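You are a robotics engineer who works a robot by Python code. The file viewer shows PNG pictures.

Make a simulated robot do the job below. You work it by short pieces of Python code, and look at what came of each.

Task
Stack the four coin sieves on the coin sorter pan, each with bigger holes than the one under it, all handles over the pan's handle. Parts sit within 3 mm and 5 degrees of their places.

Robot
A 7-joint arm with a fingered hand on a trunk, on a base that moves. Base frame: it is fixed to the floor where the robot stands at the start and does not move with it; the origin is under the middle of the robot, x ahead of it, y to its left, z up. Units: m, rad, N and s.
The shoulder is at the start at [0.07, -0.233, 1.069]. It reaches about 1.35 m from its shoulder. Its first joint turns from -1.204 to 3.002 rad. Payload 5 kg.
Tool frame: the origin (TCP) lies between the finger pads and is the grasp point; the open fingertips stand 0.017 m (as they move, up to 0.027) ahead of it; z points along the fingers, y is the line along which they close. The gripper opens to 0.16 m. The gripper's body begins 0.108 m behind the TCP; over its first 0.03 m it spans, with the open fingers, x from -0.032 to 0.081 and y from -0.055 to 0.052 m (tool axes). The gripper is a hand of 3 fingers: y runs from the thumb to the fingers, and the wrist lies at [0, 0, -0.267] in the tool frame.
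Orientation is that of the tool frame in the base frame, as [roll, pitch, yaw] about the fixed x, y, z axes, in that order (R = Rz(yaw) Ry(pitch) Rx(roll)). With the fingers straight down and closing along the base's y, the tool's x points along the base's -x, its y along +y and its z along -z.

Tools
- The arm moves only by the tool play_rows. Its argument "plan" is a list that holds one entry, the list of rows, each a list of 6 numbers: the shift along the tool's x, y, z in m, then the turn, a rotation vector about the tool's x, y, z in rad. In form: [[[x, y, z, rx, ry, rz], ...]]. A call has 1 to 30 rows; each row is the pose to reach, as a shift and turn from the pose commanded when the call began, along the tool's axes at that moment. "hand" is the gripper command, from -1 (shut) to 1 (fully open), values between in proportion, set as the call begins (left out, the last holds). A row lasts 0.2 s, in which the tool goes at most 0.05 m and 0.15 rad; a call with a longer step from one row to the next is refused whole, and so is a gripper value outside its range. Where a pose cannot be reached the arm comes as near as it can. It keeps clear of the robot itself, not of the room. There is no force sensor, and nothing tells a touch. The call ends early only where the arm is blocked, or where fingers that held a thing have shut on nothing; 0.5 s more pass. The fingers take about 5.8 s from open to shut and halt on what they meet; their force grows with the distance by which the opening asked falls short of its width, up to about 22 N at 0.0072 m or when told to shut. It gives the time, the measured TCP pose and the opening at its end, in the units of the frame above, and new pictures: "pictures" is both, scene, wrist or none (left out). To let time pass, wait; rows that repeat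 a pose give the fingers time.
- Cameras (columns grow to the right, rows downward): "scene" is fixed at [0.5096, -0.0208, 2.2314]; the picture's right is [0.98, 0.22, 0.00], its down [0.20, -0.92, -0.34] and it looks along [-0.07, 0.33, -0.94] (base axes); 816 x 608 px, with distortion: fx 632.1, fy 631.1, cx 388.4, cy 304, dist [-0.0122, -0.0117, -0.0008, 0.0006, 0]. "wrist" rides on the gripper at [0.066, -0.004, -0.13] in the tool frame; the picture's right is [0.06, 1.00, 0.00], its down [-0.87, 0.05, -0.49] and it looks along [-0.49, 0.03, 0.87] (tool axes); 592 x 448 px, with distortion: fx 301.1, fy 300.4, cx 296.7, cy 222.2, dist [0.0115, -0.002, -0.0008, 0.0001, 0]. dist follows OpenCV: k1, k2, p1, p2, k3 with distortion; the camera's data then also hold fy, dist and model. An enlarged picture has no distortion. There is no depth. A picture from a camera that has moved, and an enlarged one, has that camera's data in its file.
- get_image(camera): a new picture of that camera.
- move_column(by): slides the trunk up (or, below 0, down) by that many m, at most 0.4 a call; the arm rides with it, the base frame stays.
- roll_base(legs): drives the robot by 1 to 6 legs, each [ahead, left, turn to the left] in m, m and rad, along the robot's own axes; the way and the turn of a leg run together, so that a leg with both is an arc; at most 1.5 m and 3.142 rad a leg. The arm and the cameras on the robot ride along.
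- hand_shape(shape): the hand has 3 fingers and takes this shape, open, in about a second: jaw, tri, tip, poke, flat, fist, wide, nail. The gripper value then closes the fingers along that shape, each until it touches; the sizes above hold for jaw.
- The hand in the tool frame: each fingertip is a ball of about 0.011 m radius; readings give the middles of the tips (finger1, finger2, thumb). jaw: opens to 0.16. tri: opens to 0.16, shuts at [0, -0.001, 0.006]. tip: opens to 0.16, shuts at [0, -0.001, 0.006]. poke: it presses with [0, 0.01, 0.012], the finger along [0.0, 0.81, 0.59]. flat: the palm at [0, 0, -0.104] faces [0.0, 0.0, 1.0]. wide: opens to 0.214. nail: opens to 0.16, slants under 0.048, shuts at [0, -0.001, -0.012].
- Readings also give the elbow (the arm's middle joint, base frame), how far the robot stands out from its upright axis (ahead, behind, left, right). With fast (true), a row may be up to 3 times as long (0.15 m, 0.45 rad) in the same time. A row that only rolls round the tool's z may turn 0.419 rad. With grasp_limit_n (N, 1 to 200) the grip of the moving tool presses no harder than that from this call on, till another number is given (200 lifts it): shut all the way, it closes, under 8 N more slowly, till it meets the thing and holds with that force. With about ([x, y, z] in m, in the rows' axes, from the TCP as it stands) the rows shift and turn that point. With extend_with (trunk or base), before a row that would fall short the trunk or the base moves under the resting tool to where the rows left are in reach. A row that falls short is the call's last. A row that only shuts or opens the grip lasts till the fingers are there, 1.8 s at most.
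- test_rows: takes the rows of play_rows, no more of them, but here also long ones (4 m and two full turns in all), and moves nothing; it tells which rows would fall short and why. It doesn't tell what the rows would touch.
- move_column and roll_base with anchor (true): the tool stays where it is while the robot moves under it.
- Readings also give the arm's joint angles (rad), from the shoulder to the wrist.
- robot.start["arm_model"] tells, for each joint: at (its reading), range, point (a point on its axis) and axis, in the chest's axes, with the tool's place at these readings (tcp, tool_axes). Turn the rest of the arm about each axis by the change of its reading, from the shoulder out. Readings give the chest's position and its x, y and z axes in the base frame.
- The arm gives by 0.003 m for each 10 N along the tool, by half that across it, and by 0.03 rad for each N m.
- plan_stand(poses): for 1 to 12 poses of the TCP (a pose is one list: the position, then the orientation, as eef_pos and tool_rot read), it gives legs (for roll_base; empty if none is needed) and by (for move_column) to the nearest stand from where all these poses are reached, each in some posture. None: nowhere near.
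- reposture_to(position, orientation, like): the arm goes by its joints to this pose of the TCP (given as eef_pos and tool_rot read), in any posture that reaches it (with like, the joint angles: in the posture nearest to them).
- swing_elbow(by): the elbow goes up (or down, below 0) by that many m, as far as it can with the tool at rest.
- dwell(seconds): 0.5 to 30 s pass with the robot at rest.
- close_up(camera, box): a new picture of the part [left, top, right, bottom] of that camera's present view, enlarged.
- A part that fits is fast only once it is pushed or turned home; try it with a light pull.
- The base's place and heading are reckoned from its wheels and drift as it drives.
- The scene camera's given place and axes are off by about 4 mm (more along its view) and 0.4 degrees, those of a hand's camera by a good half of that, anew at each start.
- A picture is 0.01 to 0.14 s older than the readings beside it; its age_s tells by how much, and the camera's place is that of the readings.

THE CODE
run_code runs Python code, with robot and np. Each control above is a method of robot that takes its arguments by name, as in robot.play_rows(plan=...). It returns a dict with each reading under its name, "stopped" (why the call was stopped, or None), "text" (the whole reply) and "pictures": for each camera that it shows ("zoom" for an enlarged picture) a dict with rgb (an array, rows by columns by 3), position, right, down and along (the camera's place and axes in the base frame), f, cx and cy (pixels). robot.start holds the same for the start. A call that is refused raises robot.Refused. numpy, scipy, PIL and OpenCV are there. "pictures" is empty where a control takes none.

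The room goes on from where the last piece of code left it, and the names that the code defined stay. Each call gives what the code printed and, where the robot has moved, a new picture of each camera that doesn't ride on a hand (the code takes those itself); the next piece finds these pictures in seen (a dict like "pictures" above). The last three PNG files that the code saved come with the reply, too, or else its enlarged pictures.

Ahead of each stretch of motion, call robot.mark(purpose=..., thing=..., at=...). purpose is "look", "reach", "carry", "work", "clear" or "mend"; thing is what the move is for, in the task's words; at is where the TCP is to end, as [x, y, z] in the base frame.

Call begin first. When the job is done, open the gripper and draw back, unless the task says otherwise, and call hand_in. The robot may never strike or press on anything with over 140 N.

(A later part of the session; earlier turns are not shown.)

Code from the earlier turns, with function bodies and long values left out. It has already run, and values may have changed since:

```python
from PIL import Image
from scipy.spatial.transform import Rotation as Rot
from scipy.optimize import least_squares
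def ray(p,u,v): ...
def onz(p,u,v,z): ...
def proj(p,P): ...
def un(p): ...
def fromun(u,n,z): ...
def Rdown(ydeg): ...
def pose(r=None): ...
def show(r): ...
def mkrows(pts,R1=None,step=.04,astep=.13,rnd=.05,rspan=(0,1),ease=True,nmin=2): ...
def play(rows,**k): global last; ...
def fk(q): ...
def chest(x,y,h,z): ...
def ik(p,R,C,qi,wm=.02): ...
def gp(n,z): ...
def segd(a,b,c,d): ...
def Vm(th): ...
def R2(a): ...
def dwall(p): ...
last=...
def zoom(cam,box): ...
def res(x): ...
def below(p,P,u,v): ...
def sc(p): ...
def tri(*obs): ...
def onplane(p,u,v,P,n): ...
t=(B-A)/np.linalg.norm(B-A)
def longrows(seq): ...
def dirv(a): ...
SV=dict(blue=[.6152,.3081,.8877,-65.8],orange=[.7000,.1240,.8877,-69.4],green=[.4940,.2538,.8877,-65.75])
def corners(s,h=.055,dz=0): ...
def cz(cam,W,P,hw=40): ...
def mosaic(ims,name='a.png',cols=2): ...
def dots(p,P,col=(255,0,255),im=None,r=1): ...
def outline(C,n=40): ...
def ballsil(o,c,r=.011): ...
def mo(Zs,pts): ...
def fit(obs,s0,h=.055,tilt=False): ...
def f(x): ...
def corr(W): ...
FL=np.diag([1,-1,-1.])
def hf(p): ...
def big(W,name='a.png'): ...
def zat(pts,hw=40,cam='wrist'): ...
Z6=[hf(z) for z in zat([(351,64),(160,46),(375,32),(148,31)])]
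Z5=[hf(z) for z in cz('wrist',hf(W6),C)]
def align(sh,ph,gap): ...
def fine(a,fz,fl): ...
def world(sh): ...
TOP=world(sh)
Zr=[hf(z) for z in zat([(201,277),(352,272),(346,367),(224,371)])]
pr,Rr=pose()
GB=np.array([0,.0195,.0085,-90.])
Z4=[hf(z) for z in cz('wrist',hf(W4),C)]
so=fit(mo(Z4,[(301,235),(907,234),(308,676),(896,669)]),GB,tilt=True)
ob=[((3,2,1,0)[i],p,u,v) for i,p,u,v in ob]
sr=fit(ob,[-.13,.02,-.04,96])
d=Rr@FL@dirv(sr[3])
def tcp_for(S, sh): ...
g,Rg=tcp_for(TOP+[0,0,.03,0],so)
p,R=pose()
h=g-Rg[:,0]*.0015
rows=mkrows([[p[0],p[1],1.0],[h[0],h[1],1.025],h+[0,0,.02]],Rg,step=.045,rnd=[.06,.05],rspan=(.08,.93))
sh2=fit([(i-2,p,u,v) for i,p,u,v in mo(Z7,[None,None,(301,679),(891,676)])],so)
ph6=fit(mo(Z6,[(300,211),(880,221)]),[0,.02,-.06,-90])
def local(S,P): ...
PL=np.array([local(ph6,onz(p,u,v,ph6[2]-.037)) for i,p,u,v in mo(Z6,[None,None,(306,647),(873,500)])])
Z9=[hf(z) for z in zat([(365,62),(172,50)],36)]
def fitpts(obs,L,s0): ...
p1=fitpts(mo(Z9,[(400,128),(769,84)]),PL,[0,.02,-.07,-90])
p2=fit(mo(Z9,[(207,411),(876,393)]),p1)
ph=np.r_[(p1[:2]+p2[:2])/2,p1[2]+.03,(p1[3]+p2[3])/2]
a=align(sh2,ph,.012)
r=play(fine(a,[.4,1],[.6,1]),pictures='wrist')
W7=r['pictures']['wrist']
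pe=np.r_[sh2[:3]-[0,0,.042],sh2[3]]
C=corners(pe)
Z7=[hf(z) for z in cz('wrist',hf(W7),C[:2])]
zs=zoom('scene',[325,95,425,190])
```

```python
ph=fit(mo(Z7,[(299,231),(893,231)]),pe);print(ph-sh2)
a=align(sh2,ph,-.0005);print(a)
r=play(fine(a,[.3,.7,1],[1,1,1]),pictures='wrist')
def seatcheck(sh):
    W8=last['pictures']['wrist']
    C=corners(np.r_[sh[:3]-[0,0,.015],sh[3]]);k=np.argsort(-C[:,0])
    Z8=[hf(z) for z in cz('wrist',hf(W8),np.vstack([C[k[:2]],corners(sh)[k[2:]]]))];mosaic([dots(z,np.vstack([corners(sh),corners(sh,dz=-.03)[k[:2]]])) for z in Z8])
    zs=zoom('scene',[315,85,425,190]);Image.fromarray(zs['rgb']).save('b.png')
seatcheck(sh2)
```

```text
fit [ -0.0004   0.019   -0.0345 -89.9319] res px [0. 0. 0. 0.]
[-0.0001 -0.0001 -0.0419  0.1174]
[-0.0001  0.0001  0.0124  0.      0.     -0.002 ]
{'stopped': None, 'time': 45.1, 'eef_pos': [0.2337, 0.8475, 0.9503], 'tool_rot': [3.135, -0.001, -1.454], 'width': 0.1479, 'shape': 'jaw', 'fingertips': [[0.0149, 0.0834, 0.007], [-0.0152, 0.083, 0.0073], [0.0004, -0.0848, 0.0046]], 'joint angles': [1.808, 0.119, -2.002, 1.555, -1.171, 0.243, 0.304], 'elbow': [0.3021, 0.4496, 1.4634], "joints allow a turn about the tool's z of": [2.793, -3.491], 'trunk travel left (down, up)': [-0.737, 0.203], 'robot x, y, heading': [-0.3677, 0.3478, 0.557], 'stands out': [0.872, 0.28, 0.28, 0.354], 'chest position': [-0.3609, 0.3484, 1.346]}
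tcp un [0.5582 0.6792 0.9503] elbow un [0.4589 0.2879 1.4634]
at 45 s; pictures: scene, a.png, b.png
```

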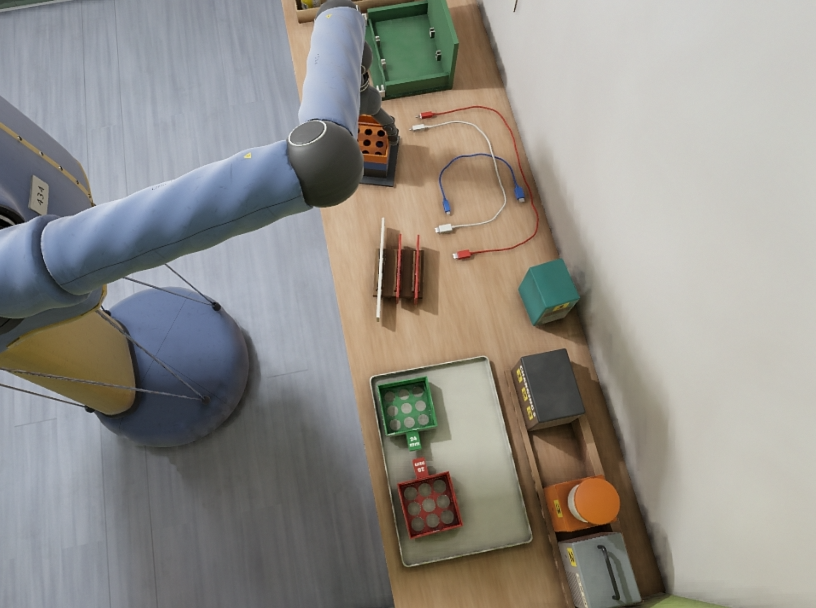

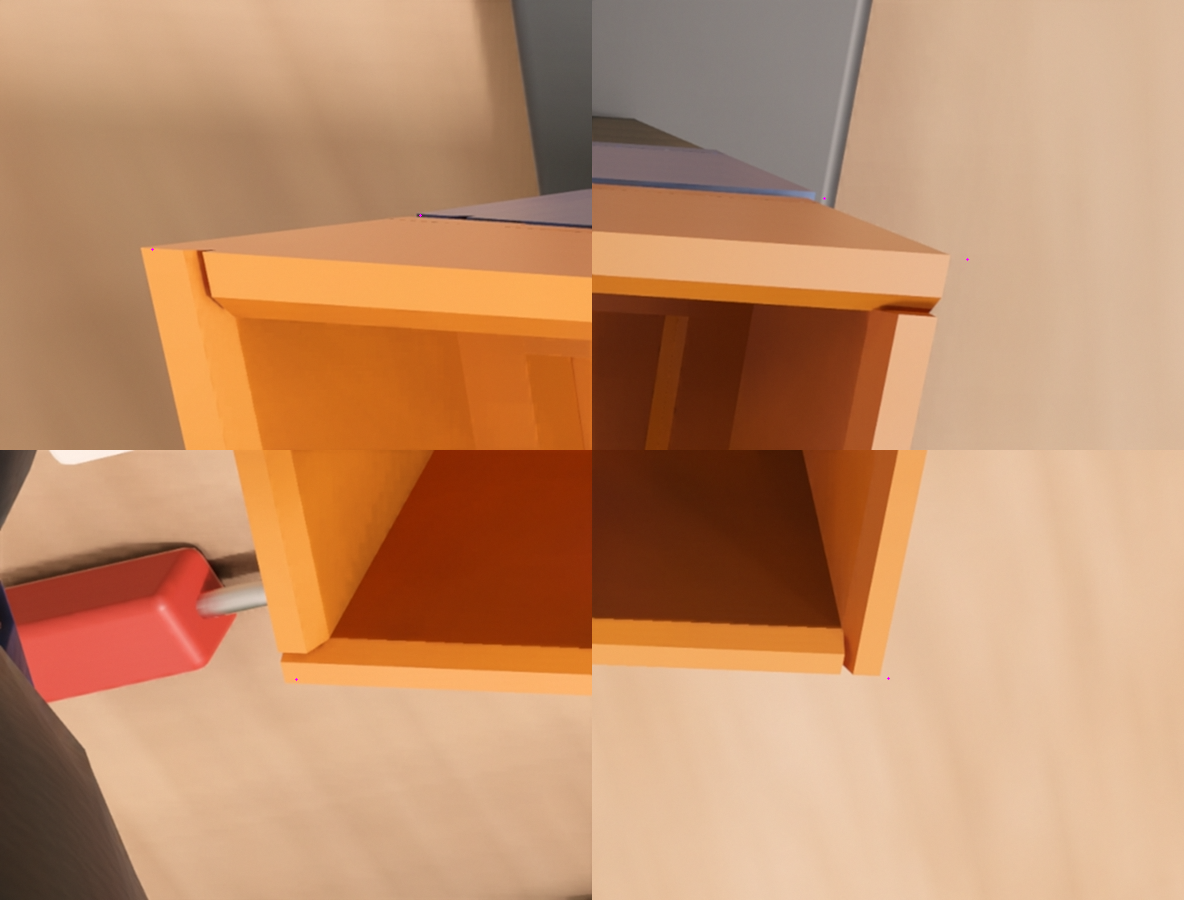

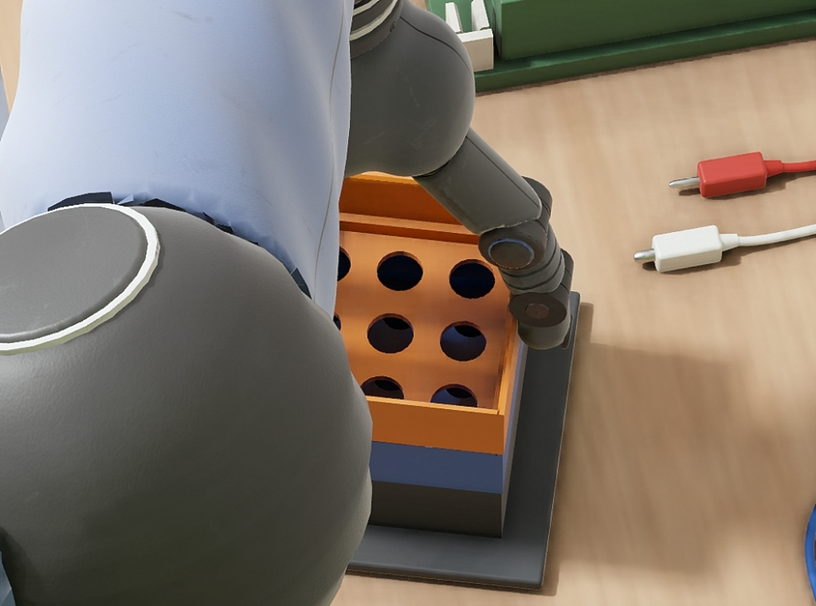

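```python
T2=world(sh2);print(T2);TOP=np.array([.2526,.8503,.9575,-173.35])
def release(thing,up=.045):
    p,R=pose()
    robot.mark(purpose='clear',thing=thing,at=[float(p[0]),float(p[1]),float(p[2]+up)])
    r=play([[0,0,0,0,0,0],[0,0,0,0,0,0]]+[[0,0,-up*f,0,0,0] for f in(.2,.6,1)],hand=OPEN)
OPEN=1;release('the 20 mm coin sieve')
SV['green']=[.4925,.2555,.8915,-65.8];GS=np.array([0,0,.006,0.])
g,Rg=tcp_for(SV['green'],GS);p,R=pose();print(g,Rg)
robot.mark(purpose='reach',thing='the 24 mm coin sieve',at=[float(a) for a in g])
rows=mkrows([p+(g-p)*[.1,.1,0]+[0,0,.02],[g[0],g[1],.985],g+[0,0,.045]],Rg,step=.047,rnd=[.04,.06],rspan=(.06,.96));print(len(rows))
r=play(rows,hand=.65,pictures='wrist')
W3=r['pictures']['wrist'];big(W3)
pe=GS-[0,0,.045,0];C=corners(pe);Z3=[hf(z) for z in cz('wrist',hf(W3),C)];mosaic([dots(z,C) for z in Z3],'b.png')
zs=zoom('scene',[315,100,420,195]);Image.fromarray(zs['rgb']).save('c.png')
```

```text
[   0.2526    0.85      0.9576 -173.3577]
{'stopped': None, 'time': 47.3, 'eef_pos': [0.2329, 0.8487, 0.9966], 'tool_rot': [3.135, 0.001, -1.456], 'width': 0.1601, 'shape': 'jaw', 'fingertips': [[0.0152, 0.0899, 0.0066], [-0.0147, 0.0901, 0.007], [-0.0005, -0.0912, 0.0048]], 'joint angles': [1.861, 0.124, -1.981, 1.566, -1.197, 0.291, 0.309], 'elbow': [0.2958, 0.4431, 1.4937], "joints allow a turn about the tool's z of": [2.793, -3.665], 'trunk travel left (down, up)': [-0.737, 0.203], 'robot x, y, heading': [-0.3677, 0.3478, 0.557], 'stands out': [0.877, 0.28, 0.28, 0.356], 'chest position': [-0.3606, 0.3486, 1.3465]}
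tcp un [0.558  0.6806 0.9966] elbow un [0.4505 0.2845 1.4937]
[0.4925 0.2555 0.8855] [[ 0.4099 -0.9121 -0.    ]
 [-0.9121 -0.4099 -0.    ]
 [ 0.      0.     -1.    ]]
17
{'stopped': None, 'time': 51.9, 'eef_pos': [0.495, 0.2573, 0.9319], 'tool_rot': [-3.139, -0.004, -1.146], 'width': 0.1296, 'shape': 'jaw', 'fingertips': [[0.0152, 0.076, 0.0069], [-0.0149, 0.0765, 0.006], [-0.0001, -0.0784, 0.0048]], 'joint angles': [2.007, 1.11, -2.286, 1.833, -1.215, 0.093, -0.763], 'elbow': [0.2987, -0.091, 1.4395], "joints allow a turn about the tool's z of": [3.84, -2.269], 'trunk travel left (down, up)': [-0.737, 0.203], 'robot x, y, heading': [-0.3677, 0.3478, 0.557], 'stands out': [0.781, 0.28, 0.28, 0.828], 'chest position': [-0.359, 0.3429, 1.3478]}
tcp un [0.5569 0.0337 0.9319] elbow un [ 0.2359 -0.2046  1.4395]
at 52 s; pictures: scene, a.png, b.png, c.png
```

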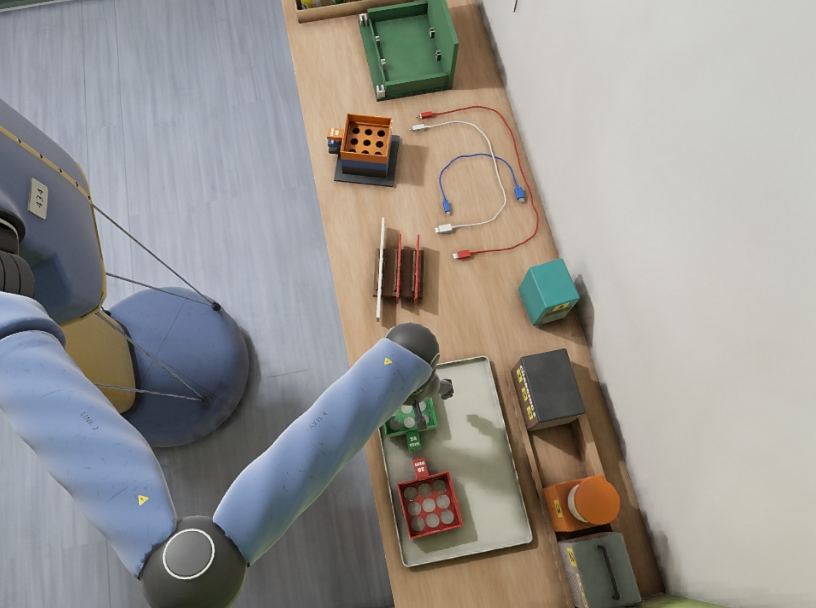

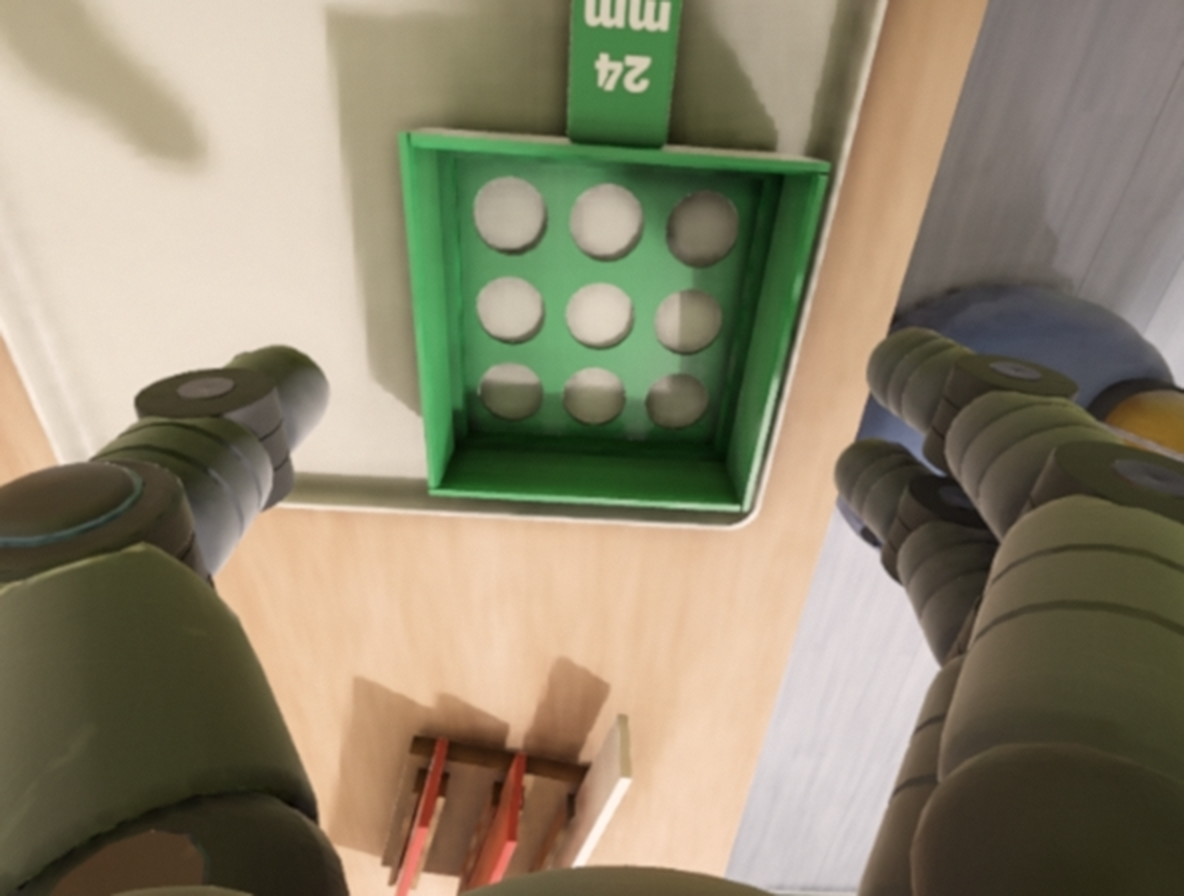

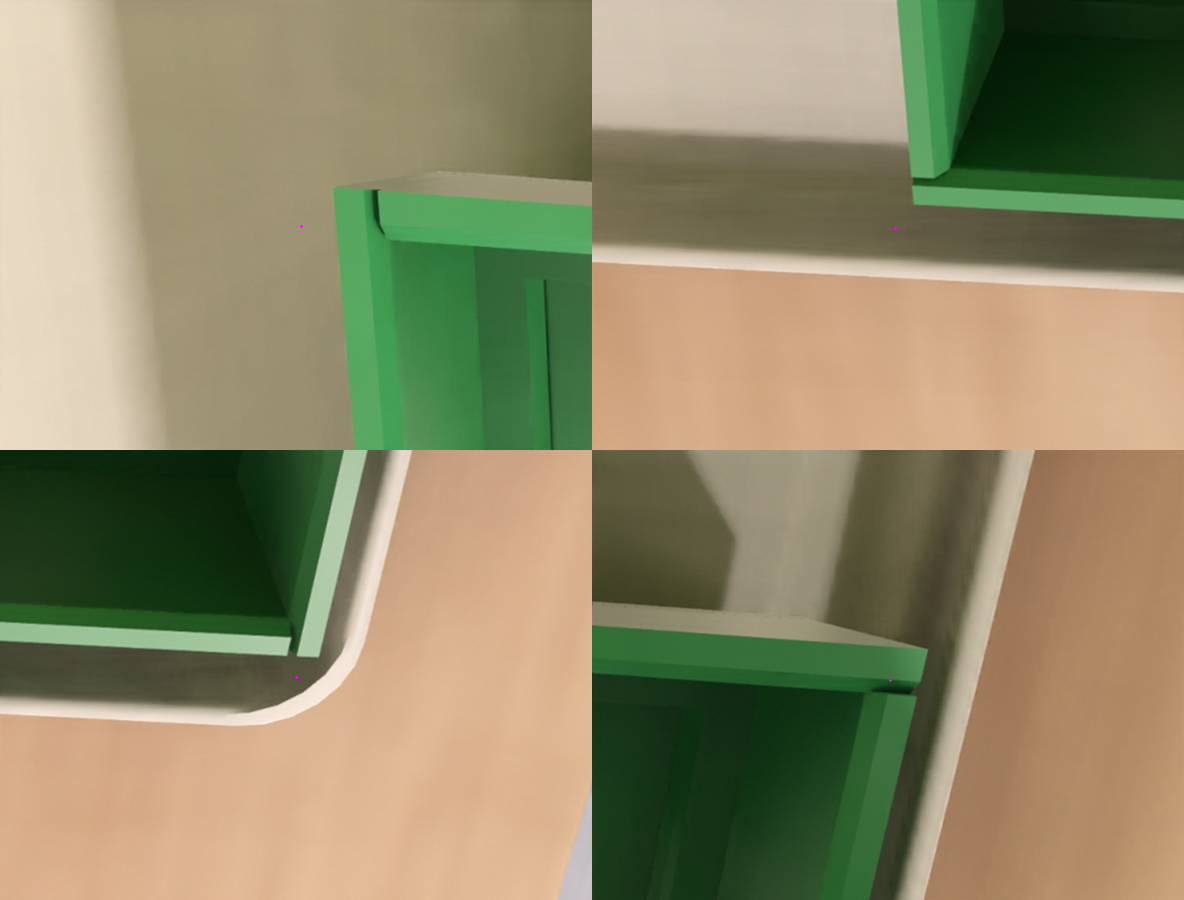

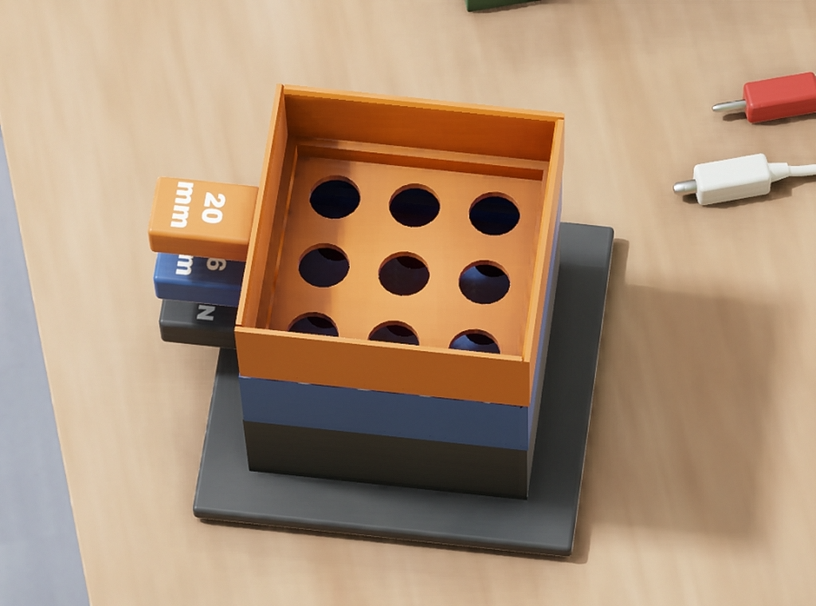

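```python
sg=fit(mo(Z3,[(334,187),(914,204),(318,657),(928,650)]),pe,tilt=True);print(world(sg))
GS=np.array([-.008,.0002,.007,0.])
a=align(GS,sg,-.03);print(a)
r=play(fine(a,[.15,.42,.7,.9,1],[.4,.85,1,1,1]),pictures='wrist')
W4=r['pictures']['wrist'];big(W4);C=corners(GS);Z4=[hf(z) for z in cz('wrist',hf(W4),C)];mosaic([dots(z,C) for z in Z4],'b.png')
```

```text
fit [ 0.0023 -0.0021 -0.0395 -0.2554  0.0009 -0.0003] res px [-0.  -0.  -0.1 -0.1  0.3 -0.1 -0.1  0.2]
[  0.4942   0.2543   0.8924 -65.9164]
[0.0103 0.0023 0.0465 0.     0.     0.0045]
{'stopped': None, 'time': 53.2, 'eef_pos': [0.4981, 0.2471, 0.886], 'tool_rot': [-3.14, -0.002, -1.146], 'width': 0.1296, 'shape': 'jaw', 'fingertips': [[0.0152, 0.076, 0.0069], [-0.0149, 0.0765, 0.006], [-0.0001, -0.0784, 0.0048]], 'joint angles': [1.894, 1.127, -2.232, 1.799, -1.185, 0.042, -0.799], 'elbow': [0.2992, -0.0932, 1.41], "joints allow a turn about the tool's z of": [3.84, -2.269], 'trunk travel left (down, up)': [-0.737, 0.203], 'robot x, y, heading': [-0.3677, 0.3478, 0.557], 'stands out': [0.778, 0.28, 0.28, 0.831], 'chest position': [-0.3601, 0.3436, 1.3461]}
tcp un [0.5555 0.0231 0.886 ] elbow un [ 0.2354 -0.2068  1.41  ]
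at 53 s; pictures: scene, a.png, b.png
```

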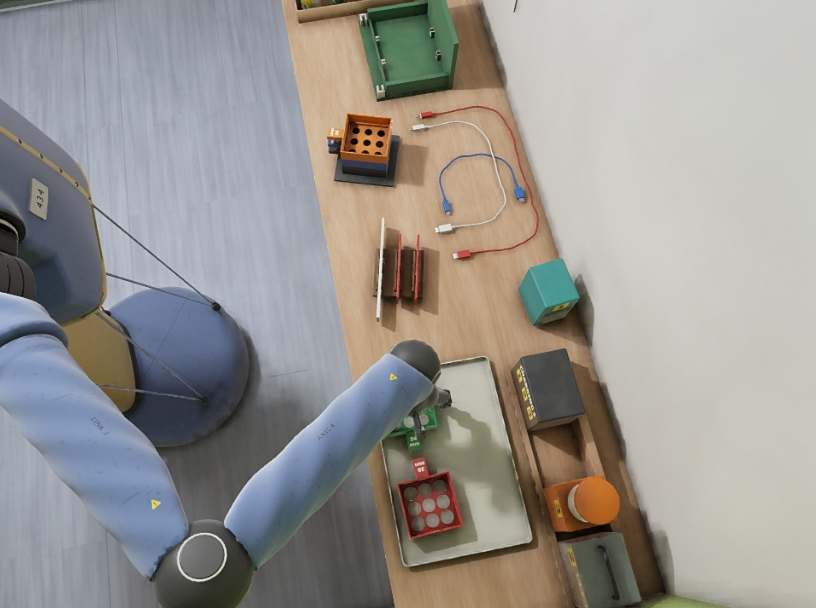

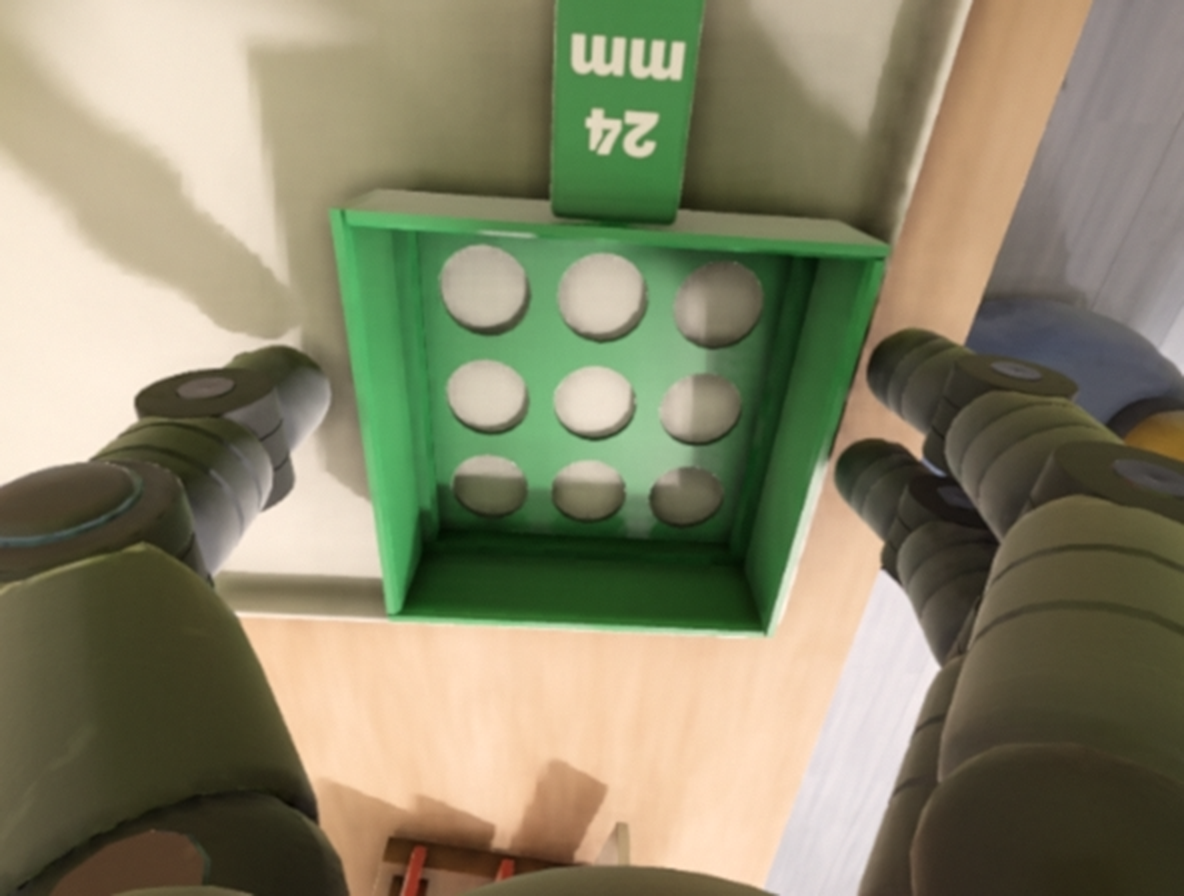

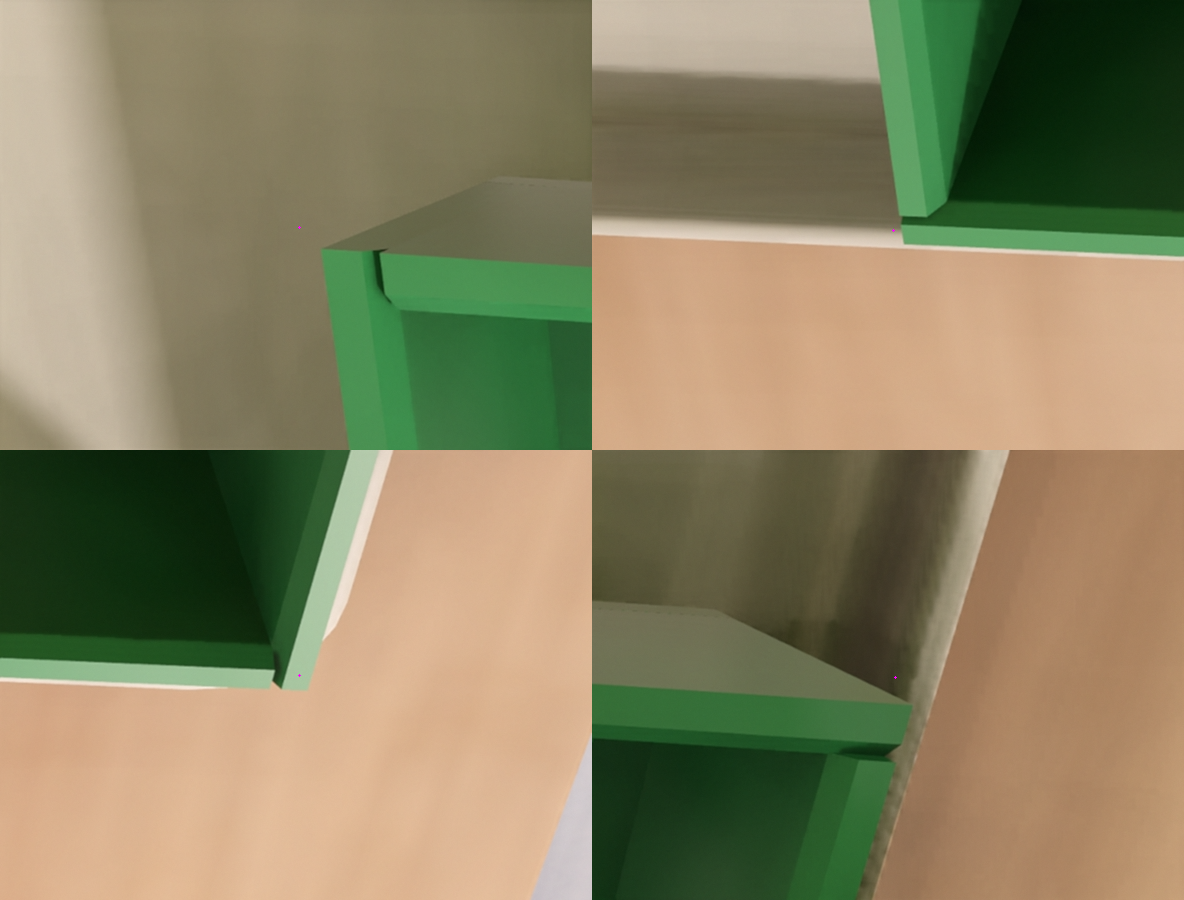

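```python
sg=fit(mo(Z4,[(323,248),(904,243),(307,690),(911,704)]),GS,tilt=True)
r=play([[0,0,0,0,0,0]],hand=-1,grasp_limit_n=12)
assert .105<r['width']<.113
sg[1]=0
g,Rg=tcp_for(TOP+[0,0,.03,0],sg);print(g)
robot.mark(purpose='carry',thing='the 24 mm coin sieve',at=[float(a) for a in g])
p,R=pose();h=g-Rg[:,0]*.001
rows=mkrows([[p[0],p[1],.995],[h[0],h[1],1.055],h+[0,0,.022]],Rg,step=.045,rnd=[.06,.05],rspan=(.08,.93));print(len(rows))
t=robot.test_rows(plan=[rows]);print(t['text']);assert 'every row' in t['text']
r=play(rows,pictures='wrist')
W7=r['pictures']['wrist'];big(W7)
pe=np.r_[sg[:3]+[.001,0,-.052],sg[3]];C=corners(pe)[[0,3]]
Z7=[hf(z) for z in cz('wrist',hf(W7),C)];mosaic([dots(z,C) for z in Z7],'b.png')
C=corners(sg);Z5=[hf(z) for z in cz('wrist',hf(W7),C)];mosaic([dots(z,C) for z in Z5],'c.png')
```

```text
fit [-0.0091 -0.0008  0.0072 -0.1931  0.001   0.0007] res px [-0.1 -0.2  0.1  0.   0.2 -0.1 -0.1  0.2]
{'stopped': None, 'time': 55.1, 'eef_pos': [0.4979, 0.2472, 0.8865], 'tool_rot': [-3.139, -0.002, -1.146], 'width': 0.1022, 'shape': 'jaw', 'fingertips': [[0.0144, 0.0604, 0.0069], [-0.0152, 0.0605, 0.0058], [0.0003, -0.0686, 0.0049]], 'joint angles': [1.895, 1.129, -2.232, 1.801, -1.185, 0.042, -0.799], 'elbow': [0.2996, -0.0961, 1.41], "joints allow a turn about the tool's z of": [3.84, -2.269], 'trunk travel left (down, up)': [-0.737, 0.203], 'robot x, y, heading': [-0.3677, 0.3478, 0.557], 'stands out': [0.777, 0.28, 0.28, 0.831], 'chest position': [-0.3603, 0.3436, 1.3461]}
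tcp un [0.5554 0.0233 0.8865] elbow un [ 0.2346 -0.2097  1.41  ]
Traceback (most recent call last):
  File "code36", line 4, in <module>
    assert .105<r['width']<.113
           ^^^^^^^^^^^^^^^^^^^^
AssertionError
at 55 s; pictures: scene
```

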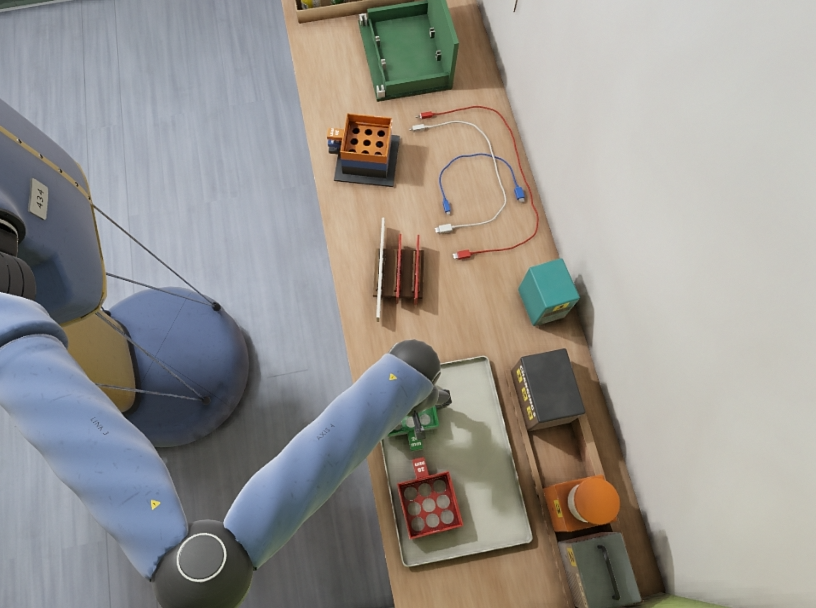

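```python
gi=robot.get_image(camera='wrist');W5=gi['pictures']['wrist'];big(W5);print({k:v for k,v in gi.items() if k!='pictures'})
C=corners(sg);Z5=[hf(z) for z in cz('wrist',hf(W5),C)];mosaic([dots(z,C) for z in Z5],'b.png')
mosaic([z['rgb'] for z in zat([(170,200),(420,210)],60)],'c.png')
```

```text
{'stopped': None, 'text': 'taken', 'taken': ''}
at 55 s; pictures: a.png, b.png, c.png
```

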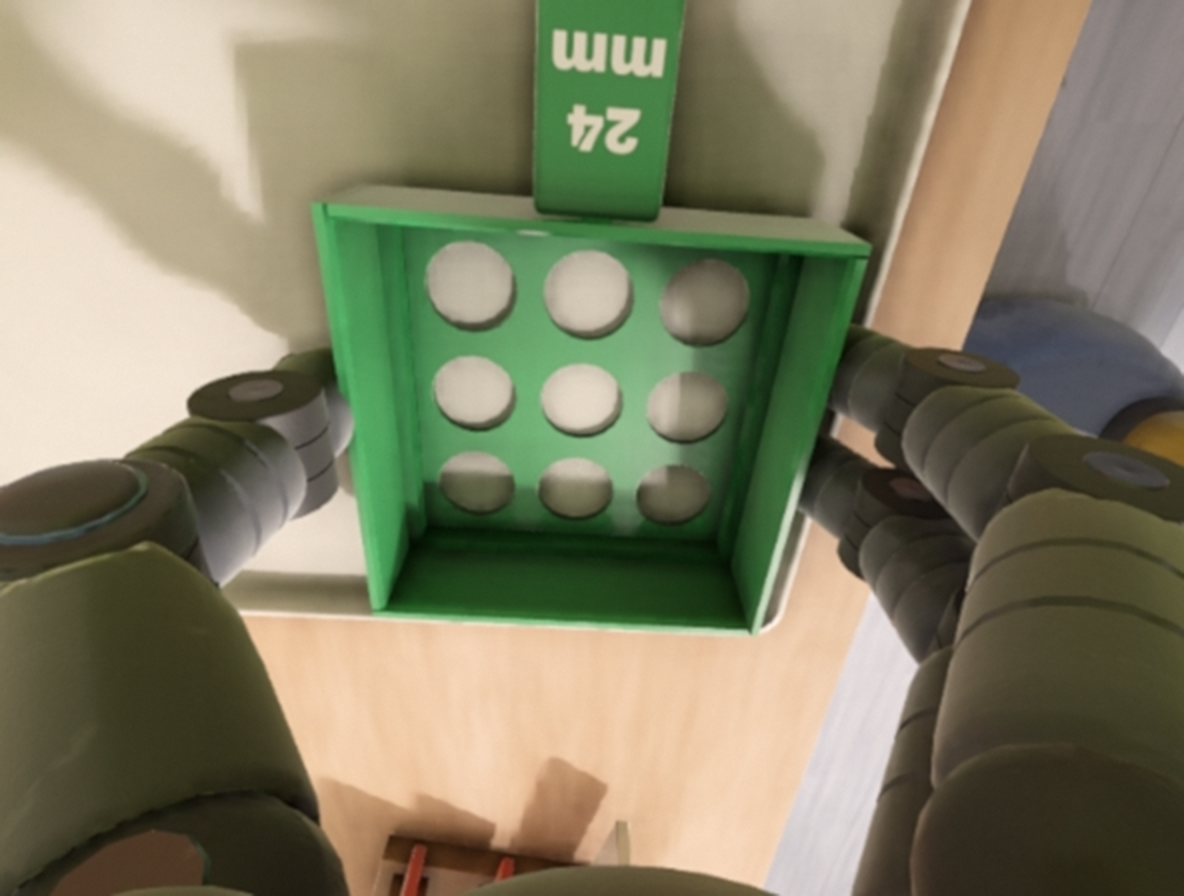

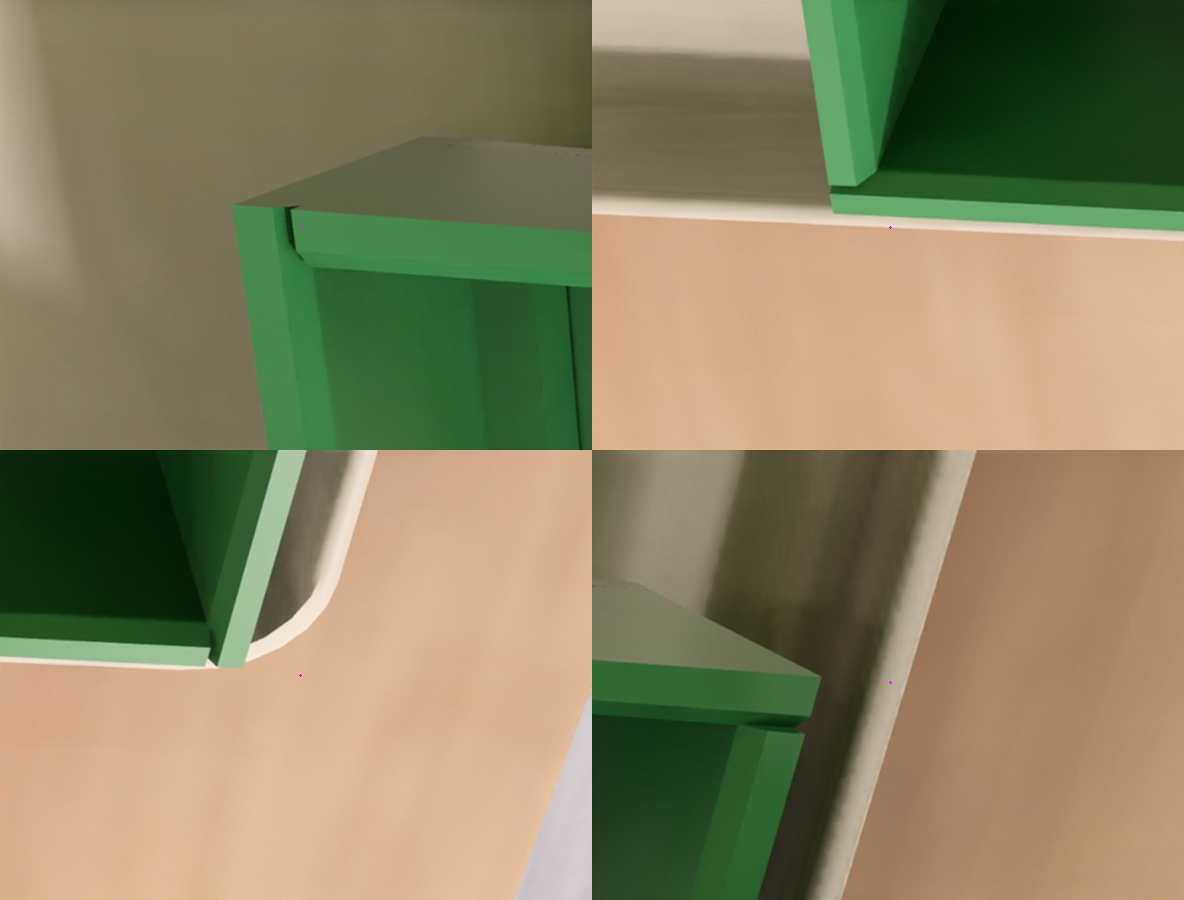

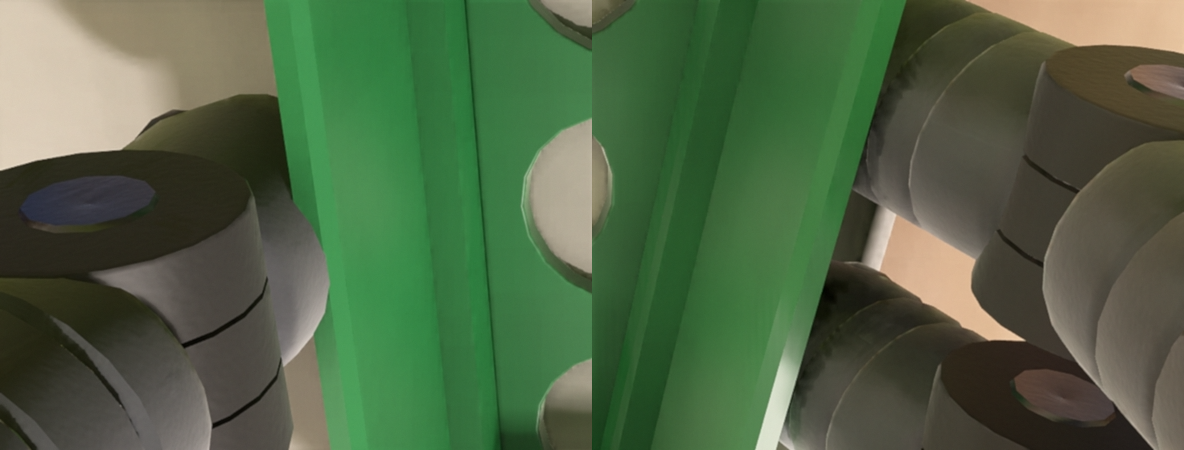

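```python
sg=fit(mo(Z5,[(233,205),(833,213),(243,667),(821,677)]),sg,tilt=True)
g,Rg=tcp_for(TOP+[0,0,.03,0],sg);print(g)
robot.mark(purpose='carry',thing='the 24 mm coin sieve',at=[float(a) for a in g])
p,R=pose();h=g-Rg[:,0]*.001
rows=mkrows([[p[0],p[1],.995],[h[0],h[1],1.055],h+[0,0,.022]],Rg,step=.045,rnd=[.06,.05],rspan=(.08,.93));print(len(rows))
t=robot.test_rows(plan=[rows]);print(t['text']);assert 'every row' in t['text']
r=play(rows,pictures='wrist')
W7=r['pictures']['wrist'];big(W7)
pe=np.r_[sg[:3]+[.001,0,-.052],sg[3]];C=corners(pe)[[0,3]]
Z7=[hf(z) for z in cz('wrist',hf(W7),C)];mosaic([dots(z,C) for z in Z7],'b.png')
C=corners(sg);Z5=[hf(z) for z in cz('wrist',hf(W7),C)];mosaic([dots(z,C) for z in Z5],'c.png')
```

```text
fit [-0.0088  0.0031  0.0068 -0.619   0.0018 -0.0013] res px [-0.1 -0.3  0.5  0.2 -0.2  0.1 -0.1  0.1]
[0.2435 0.8523 0.9807]
20
every row is in reach
fingertips at the last pose, as now bent (base frame): [[0.224, 0.91, 0.994], [0.254, 0.914, 0.995], [0.255, 0.785, 0.996]]
{'stopped': None, 'time': 60.1, 'eef_pos': [0.2472, 0.852, 1.0009], 'tool_rot': [-3.141, -0.002, -3.02], 'width': 0.1012, 'shape': 'jaw', 'fingertips': [[0.0144, 0.0604, 0.0069], [-0.0152, 0.0605, 0.0058], [0.0003, -0.0673, 0.0048]], 'joint angles': [1.888, 0.117, -2.018, 1.548, -1.168, 0.321, 1.862], 'elbow': [0.2896, 0.4445, 1.5068], "joints allow a turn about the tool's z of": [1.222, -5.061], 'trunk travel left (down, up)': [-0.737, 0.203], 'robot x, y, heading': [-0.3677, 0.3478, 0.557], 'stands out': [0.852, 0.28, 0.28, 0.353], 'chest position': [-0.3603, 0.3473, 1.3467]}
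tcp un [0.5724 0.6778 1.0009] elbow un [0.4454 0.2883 1.5068]
at 60 s; pictures: scene, a.png, b.png, c.png
```

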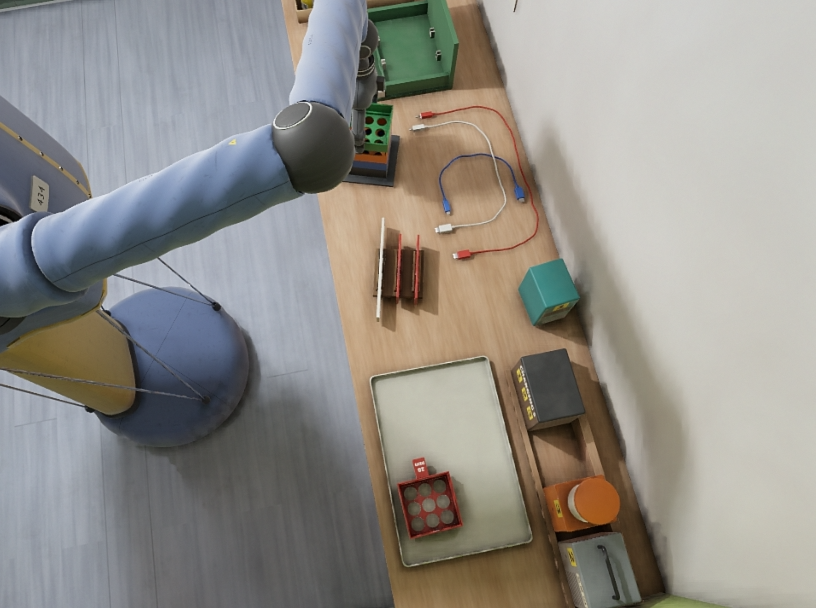

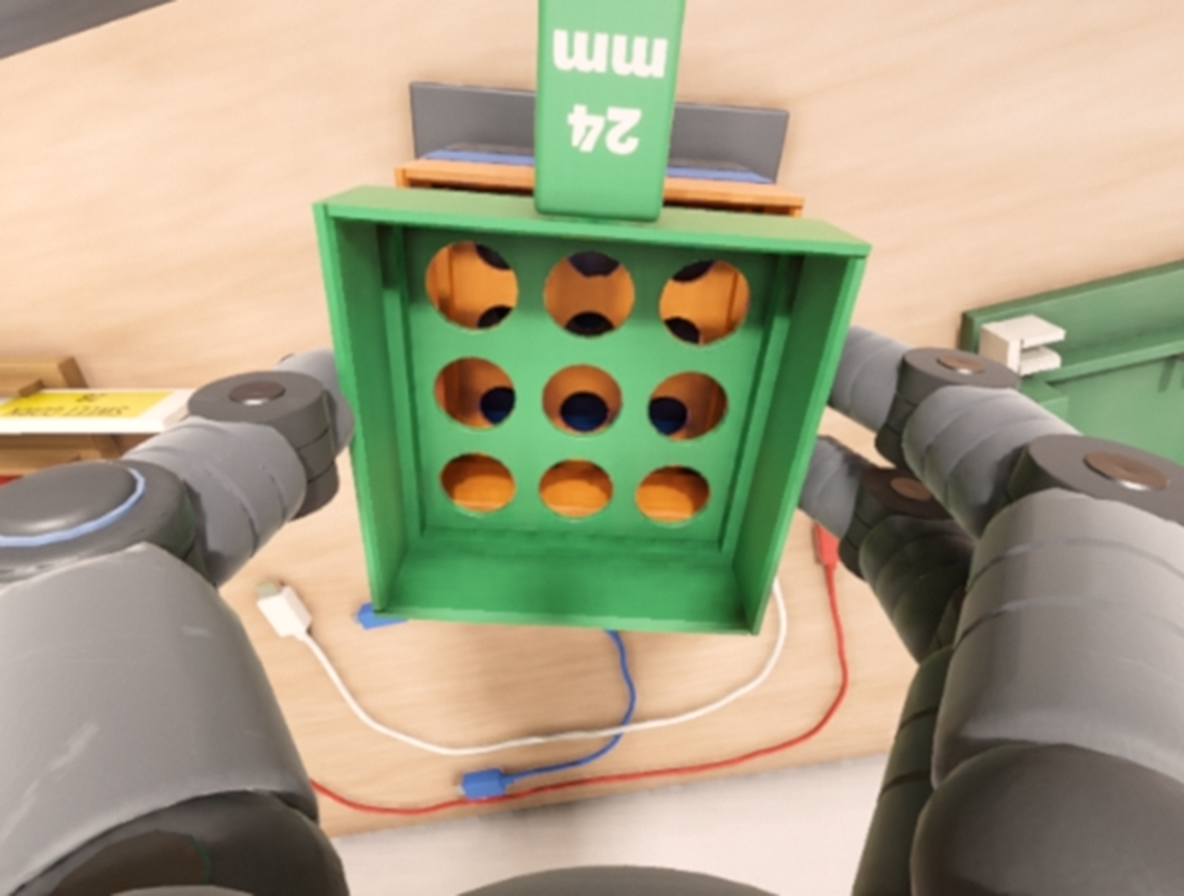

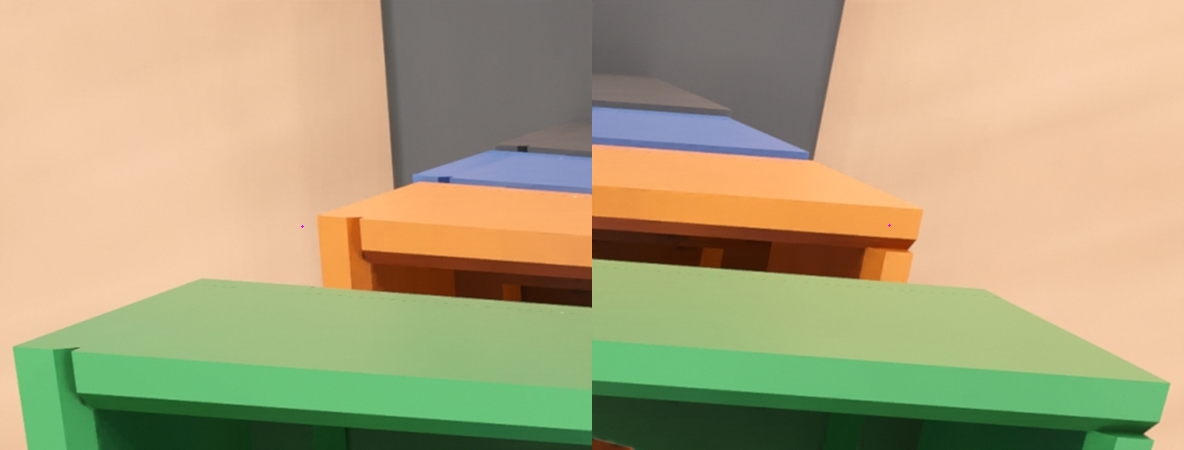

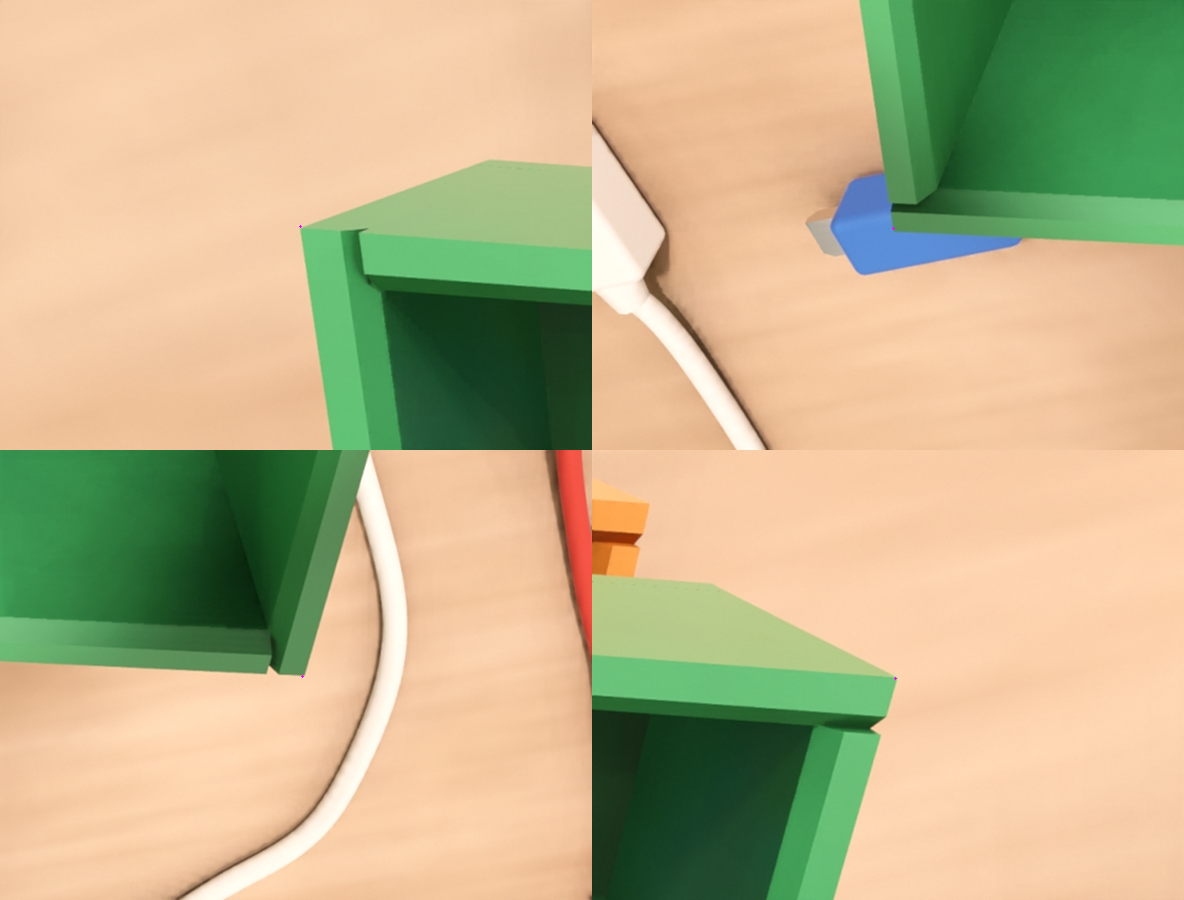

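```python
def near(Zs,pts): return [((0,3)[i],p,u,v) for i,p,u,v in mo(Zs,pts)]
sh2=fit(near(Z7,[(16,346),(1168,383)]),sg)
po=fit(near(Z7,[(318,215),(921,210)]),pe)
pb=fit(near(Z7,[(414,176),(807,153)]),pe)
pp=fit(near(Z7,[(496,146),(731,109)]),pe)
print(po-sh2,pb-po,pp-po)
```

```text
fit [-0.0088  0.003   0.0066 -0.5894] res px [ 0.  0. -0.  0.]
fit [-0.0066  0.0013 -0.0438 -0.4279] res px [ 0.  0. -0.  0.]
fit [-0.0061  0.0018 -0.0739 -0.2945] res px [ 0. -0. -0.  0.]
fit [-0.0055  0.0013 -0.1038 -0.1515] res px [0. 0. 0. 0.]
[ 0.0022 -0.0017 -0.0504  0.1615] [ 0.0005  0.0005 -0.0301  0.1333] [ 0.0011 -0.     -0.06    0.2764]
at 60 s; pictures: none, as the robot has not moved
```

```python
BIAS=np.array([.0005,0,0,.12])
a=align(sh2,po+BIAS,.0115);print(a)
r=play(fine(a,[.5,1],[.7,1]),pictures='wrist')
W7=r['pictures']['wrist']
pe=np.r_[sh2[:3]-[0,0,.0415],sh2[3]]-BIAS;C=corners(pe)[[0,3]]
Z7=[hf(z) for z in cz('wrist',hf(W7),C)];mosaic([dots(z,C) for z in Z7])
```

```text
[ 0.0027  0.0017  0.0089  0.      0.     -0.0049]
{'stopped': None, 'time': 61.0, 'eef_pos': [0.2446, 0.8539, 0.9897], 'tool_rot': [-3.141, -0.002, -3.02], 'width': 0.1012, 'shape': 'jaw', 'fingertips': [[0.0144, 0.0604, 0.0069], [-0.0152, 0.0605, 0.0058], [0.0003, -0.0673, 0.0048]], 'joint angles': [1.876, 0.11, -2.019, 1.543, -1.164, 0.312, 1.864], 'elbow': [0.2882, 0.4509, 1.5017], "joints allow a turn about the tool's z of": [1.222, -5.061], 'trunk travel left (down, up)': [-0.737, 0.203], 'robot x, y, heading': [-0.3677, 0.3478, 0.557], 'stands out': [0.851, 0.28, 0.28, 0.35], 'chest position': [-0.3603, 0.3473, 1.3467]}
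tcp un [0.5708 0.6806 0.9897] elbow un [0.4467 0.2947 1.5017]
at 61 s; pictures: scene, a.png
```

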